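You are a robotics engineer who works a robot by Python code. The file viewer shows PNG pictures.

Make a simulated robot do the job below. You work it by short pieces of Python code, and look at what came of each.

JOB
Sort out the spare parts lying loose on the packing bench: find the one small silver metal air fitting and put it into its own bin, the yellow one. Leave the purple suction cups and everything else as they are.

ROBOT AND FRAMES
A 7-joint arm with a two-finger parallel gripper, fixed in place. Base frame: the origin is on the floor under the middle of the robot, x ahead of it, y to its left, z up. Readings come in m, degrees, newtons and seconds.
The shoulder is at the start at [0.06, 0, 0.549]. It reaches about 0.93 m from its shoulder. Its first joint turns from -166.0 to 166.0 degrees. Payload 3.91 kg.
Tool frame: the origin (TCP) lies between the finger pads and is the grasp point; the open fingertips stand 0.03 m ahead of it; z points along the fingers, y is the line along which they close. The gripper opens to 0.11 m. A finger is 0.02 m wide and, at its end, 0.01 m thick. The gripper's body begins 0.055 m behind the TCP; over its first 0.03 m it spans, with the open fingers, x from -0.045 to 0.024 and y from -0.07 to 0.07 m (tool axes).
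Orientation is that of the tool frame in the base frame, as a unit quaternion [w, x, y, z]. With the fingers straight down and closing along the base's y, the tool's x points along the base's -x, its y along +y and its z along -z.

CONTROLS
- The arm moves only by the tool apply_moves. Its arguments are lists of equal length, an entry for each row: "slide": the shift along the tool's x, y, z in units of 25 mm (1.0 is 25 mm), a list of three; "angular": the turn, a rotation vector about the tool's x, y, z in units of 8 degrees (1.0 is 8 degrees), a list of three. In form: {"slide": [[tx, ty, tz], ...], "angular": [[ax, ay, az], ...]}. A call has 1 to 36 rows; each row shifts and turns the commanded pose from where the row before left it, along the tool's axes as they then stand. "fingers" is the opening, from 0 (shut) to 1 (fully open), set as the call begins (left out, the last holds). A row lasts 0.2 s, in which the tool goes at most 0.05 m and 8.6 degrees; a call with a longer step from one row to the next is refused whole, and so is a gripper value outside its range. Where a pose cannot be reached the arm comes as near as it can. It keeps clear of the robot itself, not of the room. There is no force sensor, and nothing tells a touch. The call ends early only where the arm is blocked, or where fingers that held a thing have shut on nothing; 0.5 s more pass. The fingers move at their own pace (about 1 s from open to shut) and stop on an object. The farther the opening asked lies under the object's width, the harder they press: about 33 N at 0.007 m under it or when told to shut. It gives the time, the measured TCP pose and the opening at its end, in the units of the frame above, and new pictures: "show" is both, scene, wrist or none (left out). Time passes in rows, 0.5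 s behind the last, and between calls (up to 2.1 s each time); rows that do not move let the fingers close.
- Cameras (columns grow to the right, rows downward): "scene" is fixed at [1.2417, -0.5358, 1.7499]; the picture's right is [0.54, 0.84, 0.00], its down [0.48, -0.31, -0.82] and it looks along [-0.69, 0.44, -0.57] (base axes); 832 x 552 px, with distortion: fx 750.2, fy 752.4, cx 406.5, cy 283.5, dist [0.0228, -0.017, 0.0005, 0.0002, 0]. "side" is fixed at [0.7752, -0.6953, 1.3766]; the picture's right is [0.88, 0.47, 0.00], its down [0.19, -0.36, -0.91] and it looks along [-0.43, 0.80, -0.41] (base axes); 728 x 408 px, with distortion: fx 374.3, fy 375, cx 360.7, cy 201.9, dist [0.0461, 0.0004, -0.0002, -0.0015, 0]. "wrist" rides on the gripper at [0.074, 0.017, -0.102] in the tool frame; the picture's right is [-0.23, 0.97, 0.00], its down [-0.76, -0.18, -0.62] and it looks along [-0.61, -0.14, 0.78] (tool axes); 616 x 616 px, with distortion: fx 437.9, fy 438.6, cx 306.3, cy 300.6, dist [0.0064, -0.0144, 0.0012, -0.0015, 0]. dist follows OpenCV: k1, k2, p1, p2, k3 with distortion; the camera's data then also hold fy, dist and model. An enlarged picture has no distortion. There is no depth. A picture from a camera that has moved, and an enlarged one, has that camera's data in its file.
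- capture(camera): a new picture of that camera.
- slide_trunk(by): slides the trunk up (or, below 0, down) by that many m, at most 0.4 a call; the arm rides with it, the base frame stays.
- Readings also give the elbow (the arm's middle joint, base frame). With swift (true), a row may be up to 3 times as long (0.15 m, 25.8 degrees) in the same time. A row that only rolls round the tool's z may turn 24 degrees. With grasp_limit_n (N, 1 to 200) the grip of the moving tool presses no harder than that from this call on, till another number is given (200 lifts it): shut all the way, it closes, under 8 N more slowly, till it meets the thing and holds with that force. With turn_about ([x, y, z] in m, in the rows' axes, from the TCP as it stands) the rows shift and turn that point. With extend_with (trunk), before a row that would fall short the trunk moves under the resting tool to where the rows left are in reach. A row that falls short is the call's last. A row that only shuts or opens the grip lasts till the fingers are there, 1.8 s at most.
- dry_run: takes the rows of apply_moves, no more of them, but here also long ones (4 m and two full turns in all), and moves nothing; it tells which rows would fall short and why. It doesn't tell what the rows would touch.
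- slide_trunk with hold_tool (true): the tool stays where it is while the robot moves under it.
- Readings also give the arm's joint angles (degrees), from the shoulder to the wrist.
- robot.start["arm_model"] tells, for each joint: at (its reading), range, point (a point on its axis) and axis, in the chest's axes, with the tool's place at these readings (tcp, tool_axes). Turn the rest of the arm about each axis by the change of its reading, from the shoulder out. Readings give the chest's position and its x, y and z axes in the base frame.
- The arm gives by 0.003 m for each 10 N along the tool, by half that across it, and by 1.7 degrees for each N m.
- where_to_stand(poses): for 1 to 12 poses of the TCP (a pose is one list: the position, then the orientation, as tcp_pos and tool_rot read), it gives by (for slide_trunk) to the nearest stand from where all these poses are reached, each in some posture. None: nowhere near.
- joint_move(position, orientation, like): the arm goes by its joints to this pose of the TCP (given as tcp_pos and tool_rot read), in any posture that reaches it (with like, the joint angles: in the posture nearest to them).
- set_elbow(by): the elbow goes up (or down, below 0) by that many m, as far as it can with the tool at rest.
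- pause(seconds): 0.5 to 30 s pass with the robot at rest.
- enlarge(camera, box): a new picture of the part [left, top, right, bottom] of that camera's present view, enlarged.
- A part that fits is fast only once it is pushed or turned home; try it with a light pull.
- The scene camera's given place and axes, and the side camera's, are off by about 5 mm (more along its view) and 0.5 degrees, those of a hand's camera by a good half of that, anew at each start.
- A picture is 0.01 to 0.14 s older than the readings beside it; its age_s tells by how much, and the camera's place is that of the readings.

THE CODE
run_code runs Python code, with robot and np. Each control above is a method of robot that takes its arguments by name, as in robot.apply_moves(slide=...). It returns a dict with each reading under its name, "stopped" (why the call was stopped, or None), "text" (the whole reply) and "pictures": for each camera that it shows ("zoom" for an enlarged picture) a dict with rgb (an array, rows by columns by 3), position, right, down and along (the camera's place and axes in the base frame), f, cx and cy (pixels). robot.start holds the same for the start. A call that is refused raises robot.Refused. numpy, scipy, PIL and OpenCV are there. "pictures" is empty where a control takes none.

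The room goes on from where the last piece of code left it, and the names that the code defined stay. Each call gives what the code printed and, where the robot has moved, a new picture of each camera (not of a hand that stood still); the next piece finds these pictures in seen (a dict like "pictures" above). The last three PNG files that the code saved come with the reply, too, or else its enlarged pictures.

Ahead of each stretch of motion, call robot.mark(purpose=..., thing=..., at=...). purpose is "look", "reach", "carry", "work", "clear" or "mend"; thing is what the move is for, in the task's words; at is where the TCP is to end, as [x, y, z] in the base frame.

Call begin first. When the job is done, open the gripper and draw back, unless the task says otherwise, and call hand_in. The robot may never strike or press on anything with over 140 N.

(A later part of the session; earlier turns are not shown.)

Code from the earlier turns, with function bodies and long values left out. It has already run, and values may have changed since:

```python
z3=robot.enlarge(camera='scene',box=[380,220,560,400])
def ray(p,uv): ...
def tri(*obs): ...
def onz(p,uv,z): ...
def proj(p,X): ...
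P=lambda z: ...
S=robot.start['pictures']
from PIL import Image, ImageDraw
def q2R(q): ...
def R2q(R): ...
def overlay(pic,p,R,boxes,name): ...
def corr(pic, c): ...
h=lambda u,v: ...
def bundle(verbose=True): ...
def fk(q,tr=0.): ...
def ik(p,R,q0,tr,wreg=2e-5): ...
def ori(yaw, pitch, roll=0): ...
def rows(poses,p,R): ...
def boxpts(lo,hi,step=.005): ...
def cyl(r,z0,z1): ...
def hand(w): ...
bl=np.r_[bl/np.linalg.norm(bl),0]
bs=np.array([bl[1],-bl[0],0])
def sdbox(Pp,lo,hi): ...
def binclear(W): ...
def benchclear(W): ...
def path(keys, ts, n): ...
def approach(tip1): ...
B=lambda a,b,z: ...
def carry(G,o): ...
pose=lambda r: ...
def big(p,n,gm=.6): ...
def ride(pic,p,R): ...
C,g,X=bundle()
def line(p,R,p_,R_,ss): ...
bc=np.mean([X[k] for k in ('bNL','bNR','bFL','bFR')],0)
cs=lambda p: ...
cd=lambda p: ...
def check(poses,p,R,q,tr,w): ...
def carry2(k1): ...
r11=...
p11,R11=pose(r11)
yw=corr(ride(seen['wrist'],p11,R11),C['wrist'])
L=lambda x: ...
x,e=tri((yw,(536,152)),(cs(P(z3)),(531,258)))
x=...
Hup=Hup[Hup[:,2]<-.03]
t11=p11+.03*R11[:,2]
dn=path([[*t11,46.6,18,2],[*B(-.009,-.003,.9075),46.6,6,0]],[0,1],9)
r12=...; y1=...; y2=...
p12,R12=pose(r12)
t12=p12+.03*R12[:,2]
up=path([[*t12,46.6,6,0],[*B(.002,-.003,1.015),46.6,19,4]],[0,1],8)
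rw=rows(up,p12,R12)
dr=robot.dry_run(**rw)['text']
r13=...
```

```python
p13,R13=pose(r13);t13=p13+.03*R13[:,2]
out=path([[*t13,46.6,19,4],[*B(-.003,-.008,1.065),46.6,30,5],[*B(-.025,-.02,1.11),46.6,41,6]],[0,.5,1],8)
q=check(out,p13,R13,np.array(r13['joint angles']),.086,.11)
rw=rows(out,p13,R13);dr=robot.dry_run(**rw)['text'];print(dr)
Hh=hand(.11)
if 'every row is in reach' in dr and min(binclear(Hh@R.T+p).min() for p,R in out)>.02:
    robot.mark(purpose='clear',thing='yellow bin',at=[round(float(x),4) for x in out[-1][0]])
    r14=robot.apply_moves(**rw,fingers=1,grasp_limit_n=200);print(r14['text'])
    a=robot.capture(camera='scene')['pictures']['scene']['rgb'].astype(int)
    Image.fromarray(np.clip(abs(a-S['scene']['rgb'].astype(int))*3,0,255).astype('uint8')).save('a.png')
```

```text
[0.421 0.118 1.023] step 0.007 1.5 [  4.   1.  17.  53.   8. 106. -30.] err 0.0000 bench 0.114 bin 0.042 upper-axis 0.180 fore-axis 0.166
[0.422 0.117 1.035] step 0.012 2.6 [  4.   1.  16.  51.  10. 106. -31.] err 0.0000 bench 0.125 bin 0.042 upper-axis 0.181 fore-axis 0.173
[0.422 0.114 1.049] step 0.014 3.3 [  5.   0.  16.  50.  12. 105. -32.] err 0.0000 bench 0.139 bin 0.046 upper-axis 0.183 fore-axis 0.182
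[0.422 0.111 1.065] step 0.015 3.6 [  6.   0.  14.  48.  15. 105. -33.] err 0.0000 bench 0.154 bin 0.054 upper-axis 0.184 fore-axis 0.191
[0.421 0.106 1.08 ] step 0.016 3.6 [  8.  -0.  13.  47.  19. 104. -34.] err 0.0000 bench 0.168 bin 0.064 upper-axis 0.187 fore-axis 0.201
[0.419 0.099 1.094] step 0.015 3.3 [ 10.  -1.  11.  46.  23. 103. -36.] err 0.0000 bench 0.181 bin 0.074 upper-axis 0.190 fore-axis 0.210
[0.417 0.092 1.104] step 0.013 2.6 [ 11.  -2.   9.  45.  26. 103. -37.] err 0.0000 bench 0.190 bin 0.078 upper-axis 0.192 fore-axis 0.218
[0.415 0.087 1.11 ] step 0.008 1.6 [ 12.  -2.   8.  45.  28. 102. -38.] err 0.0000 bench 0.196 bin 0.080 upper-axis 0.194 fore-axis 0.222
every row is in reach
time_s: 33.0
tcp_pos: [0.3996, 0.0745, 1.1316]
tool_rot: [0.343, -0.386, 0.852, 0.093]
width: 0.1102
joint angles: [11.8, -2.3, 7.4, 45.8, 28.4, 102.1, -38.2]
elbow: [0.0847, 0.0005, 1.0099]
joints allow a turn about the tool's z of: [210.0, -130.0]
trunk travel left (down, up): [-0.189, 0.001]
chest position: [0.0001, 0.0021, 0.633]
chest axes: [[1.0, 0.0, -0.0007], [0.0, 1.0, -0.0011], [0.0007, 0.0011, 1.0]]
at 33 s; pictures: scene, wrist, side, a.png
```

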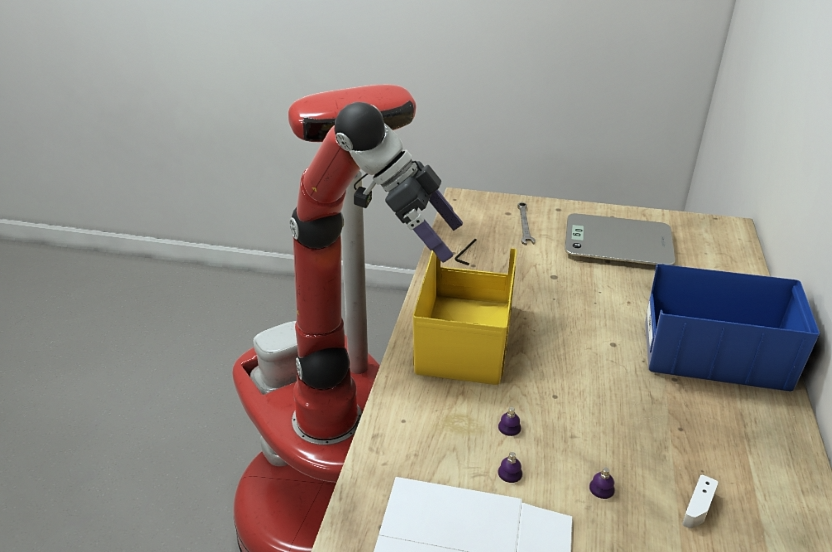

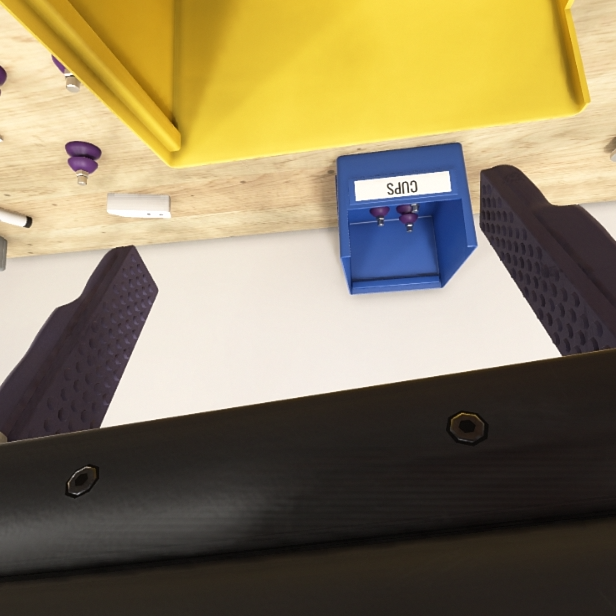

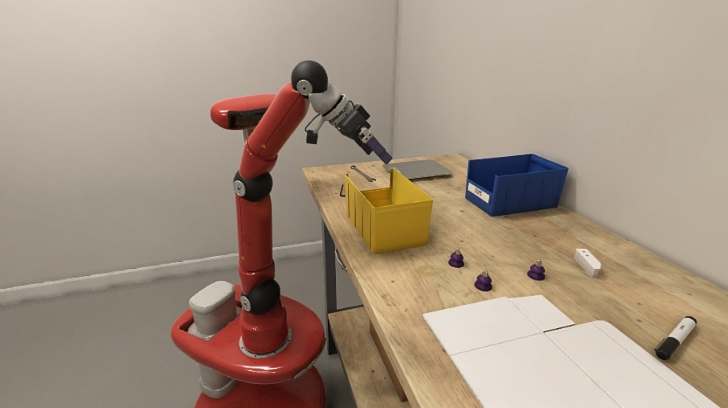

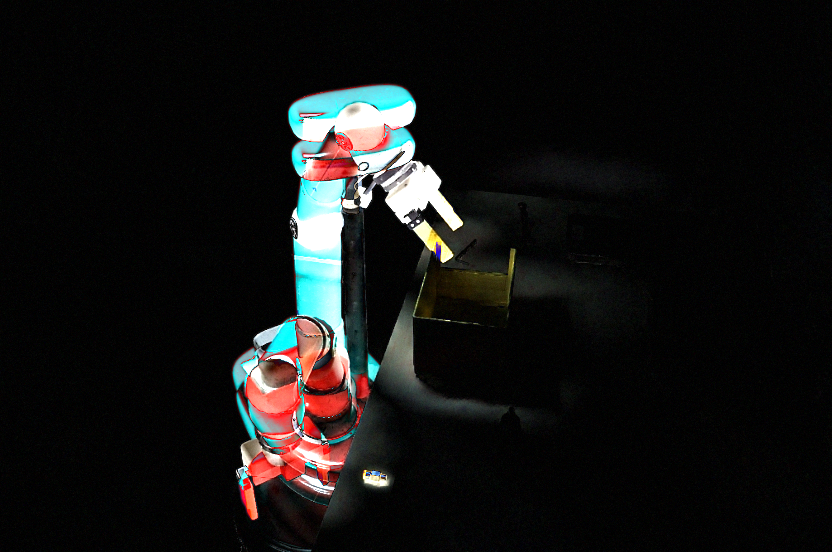

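Request:
hand_in()

```text
Handed in.
```

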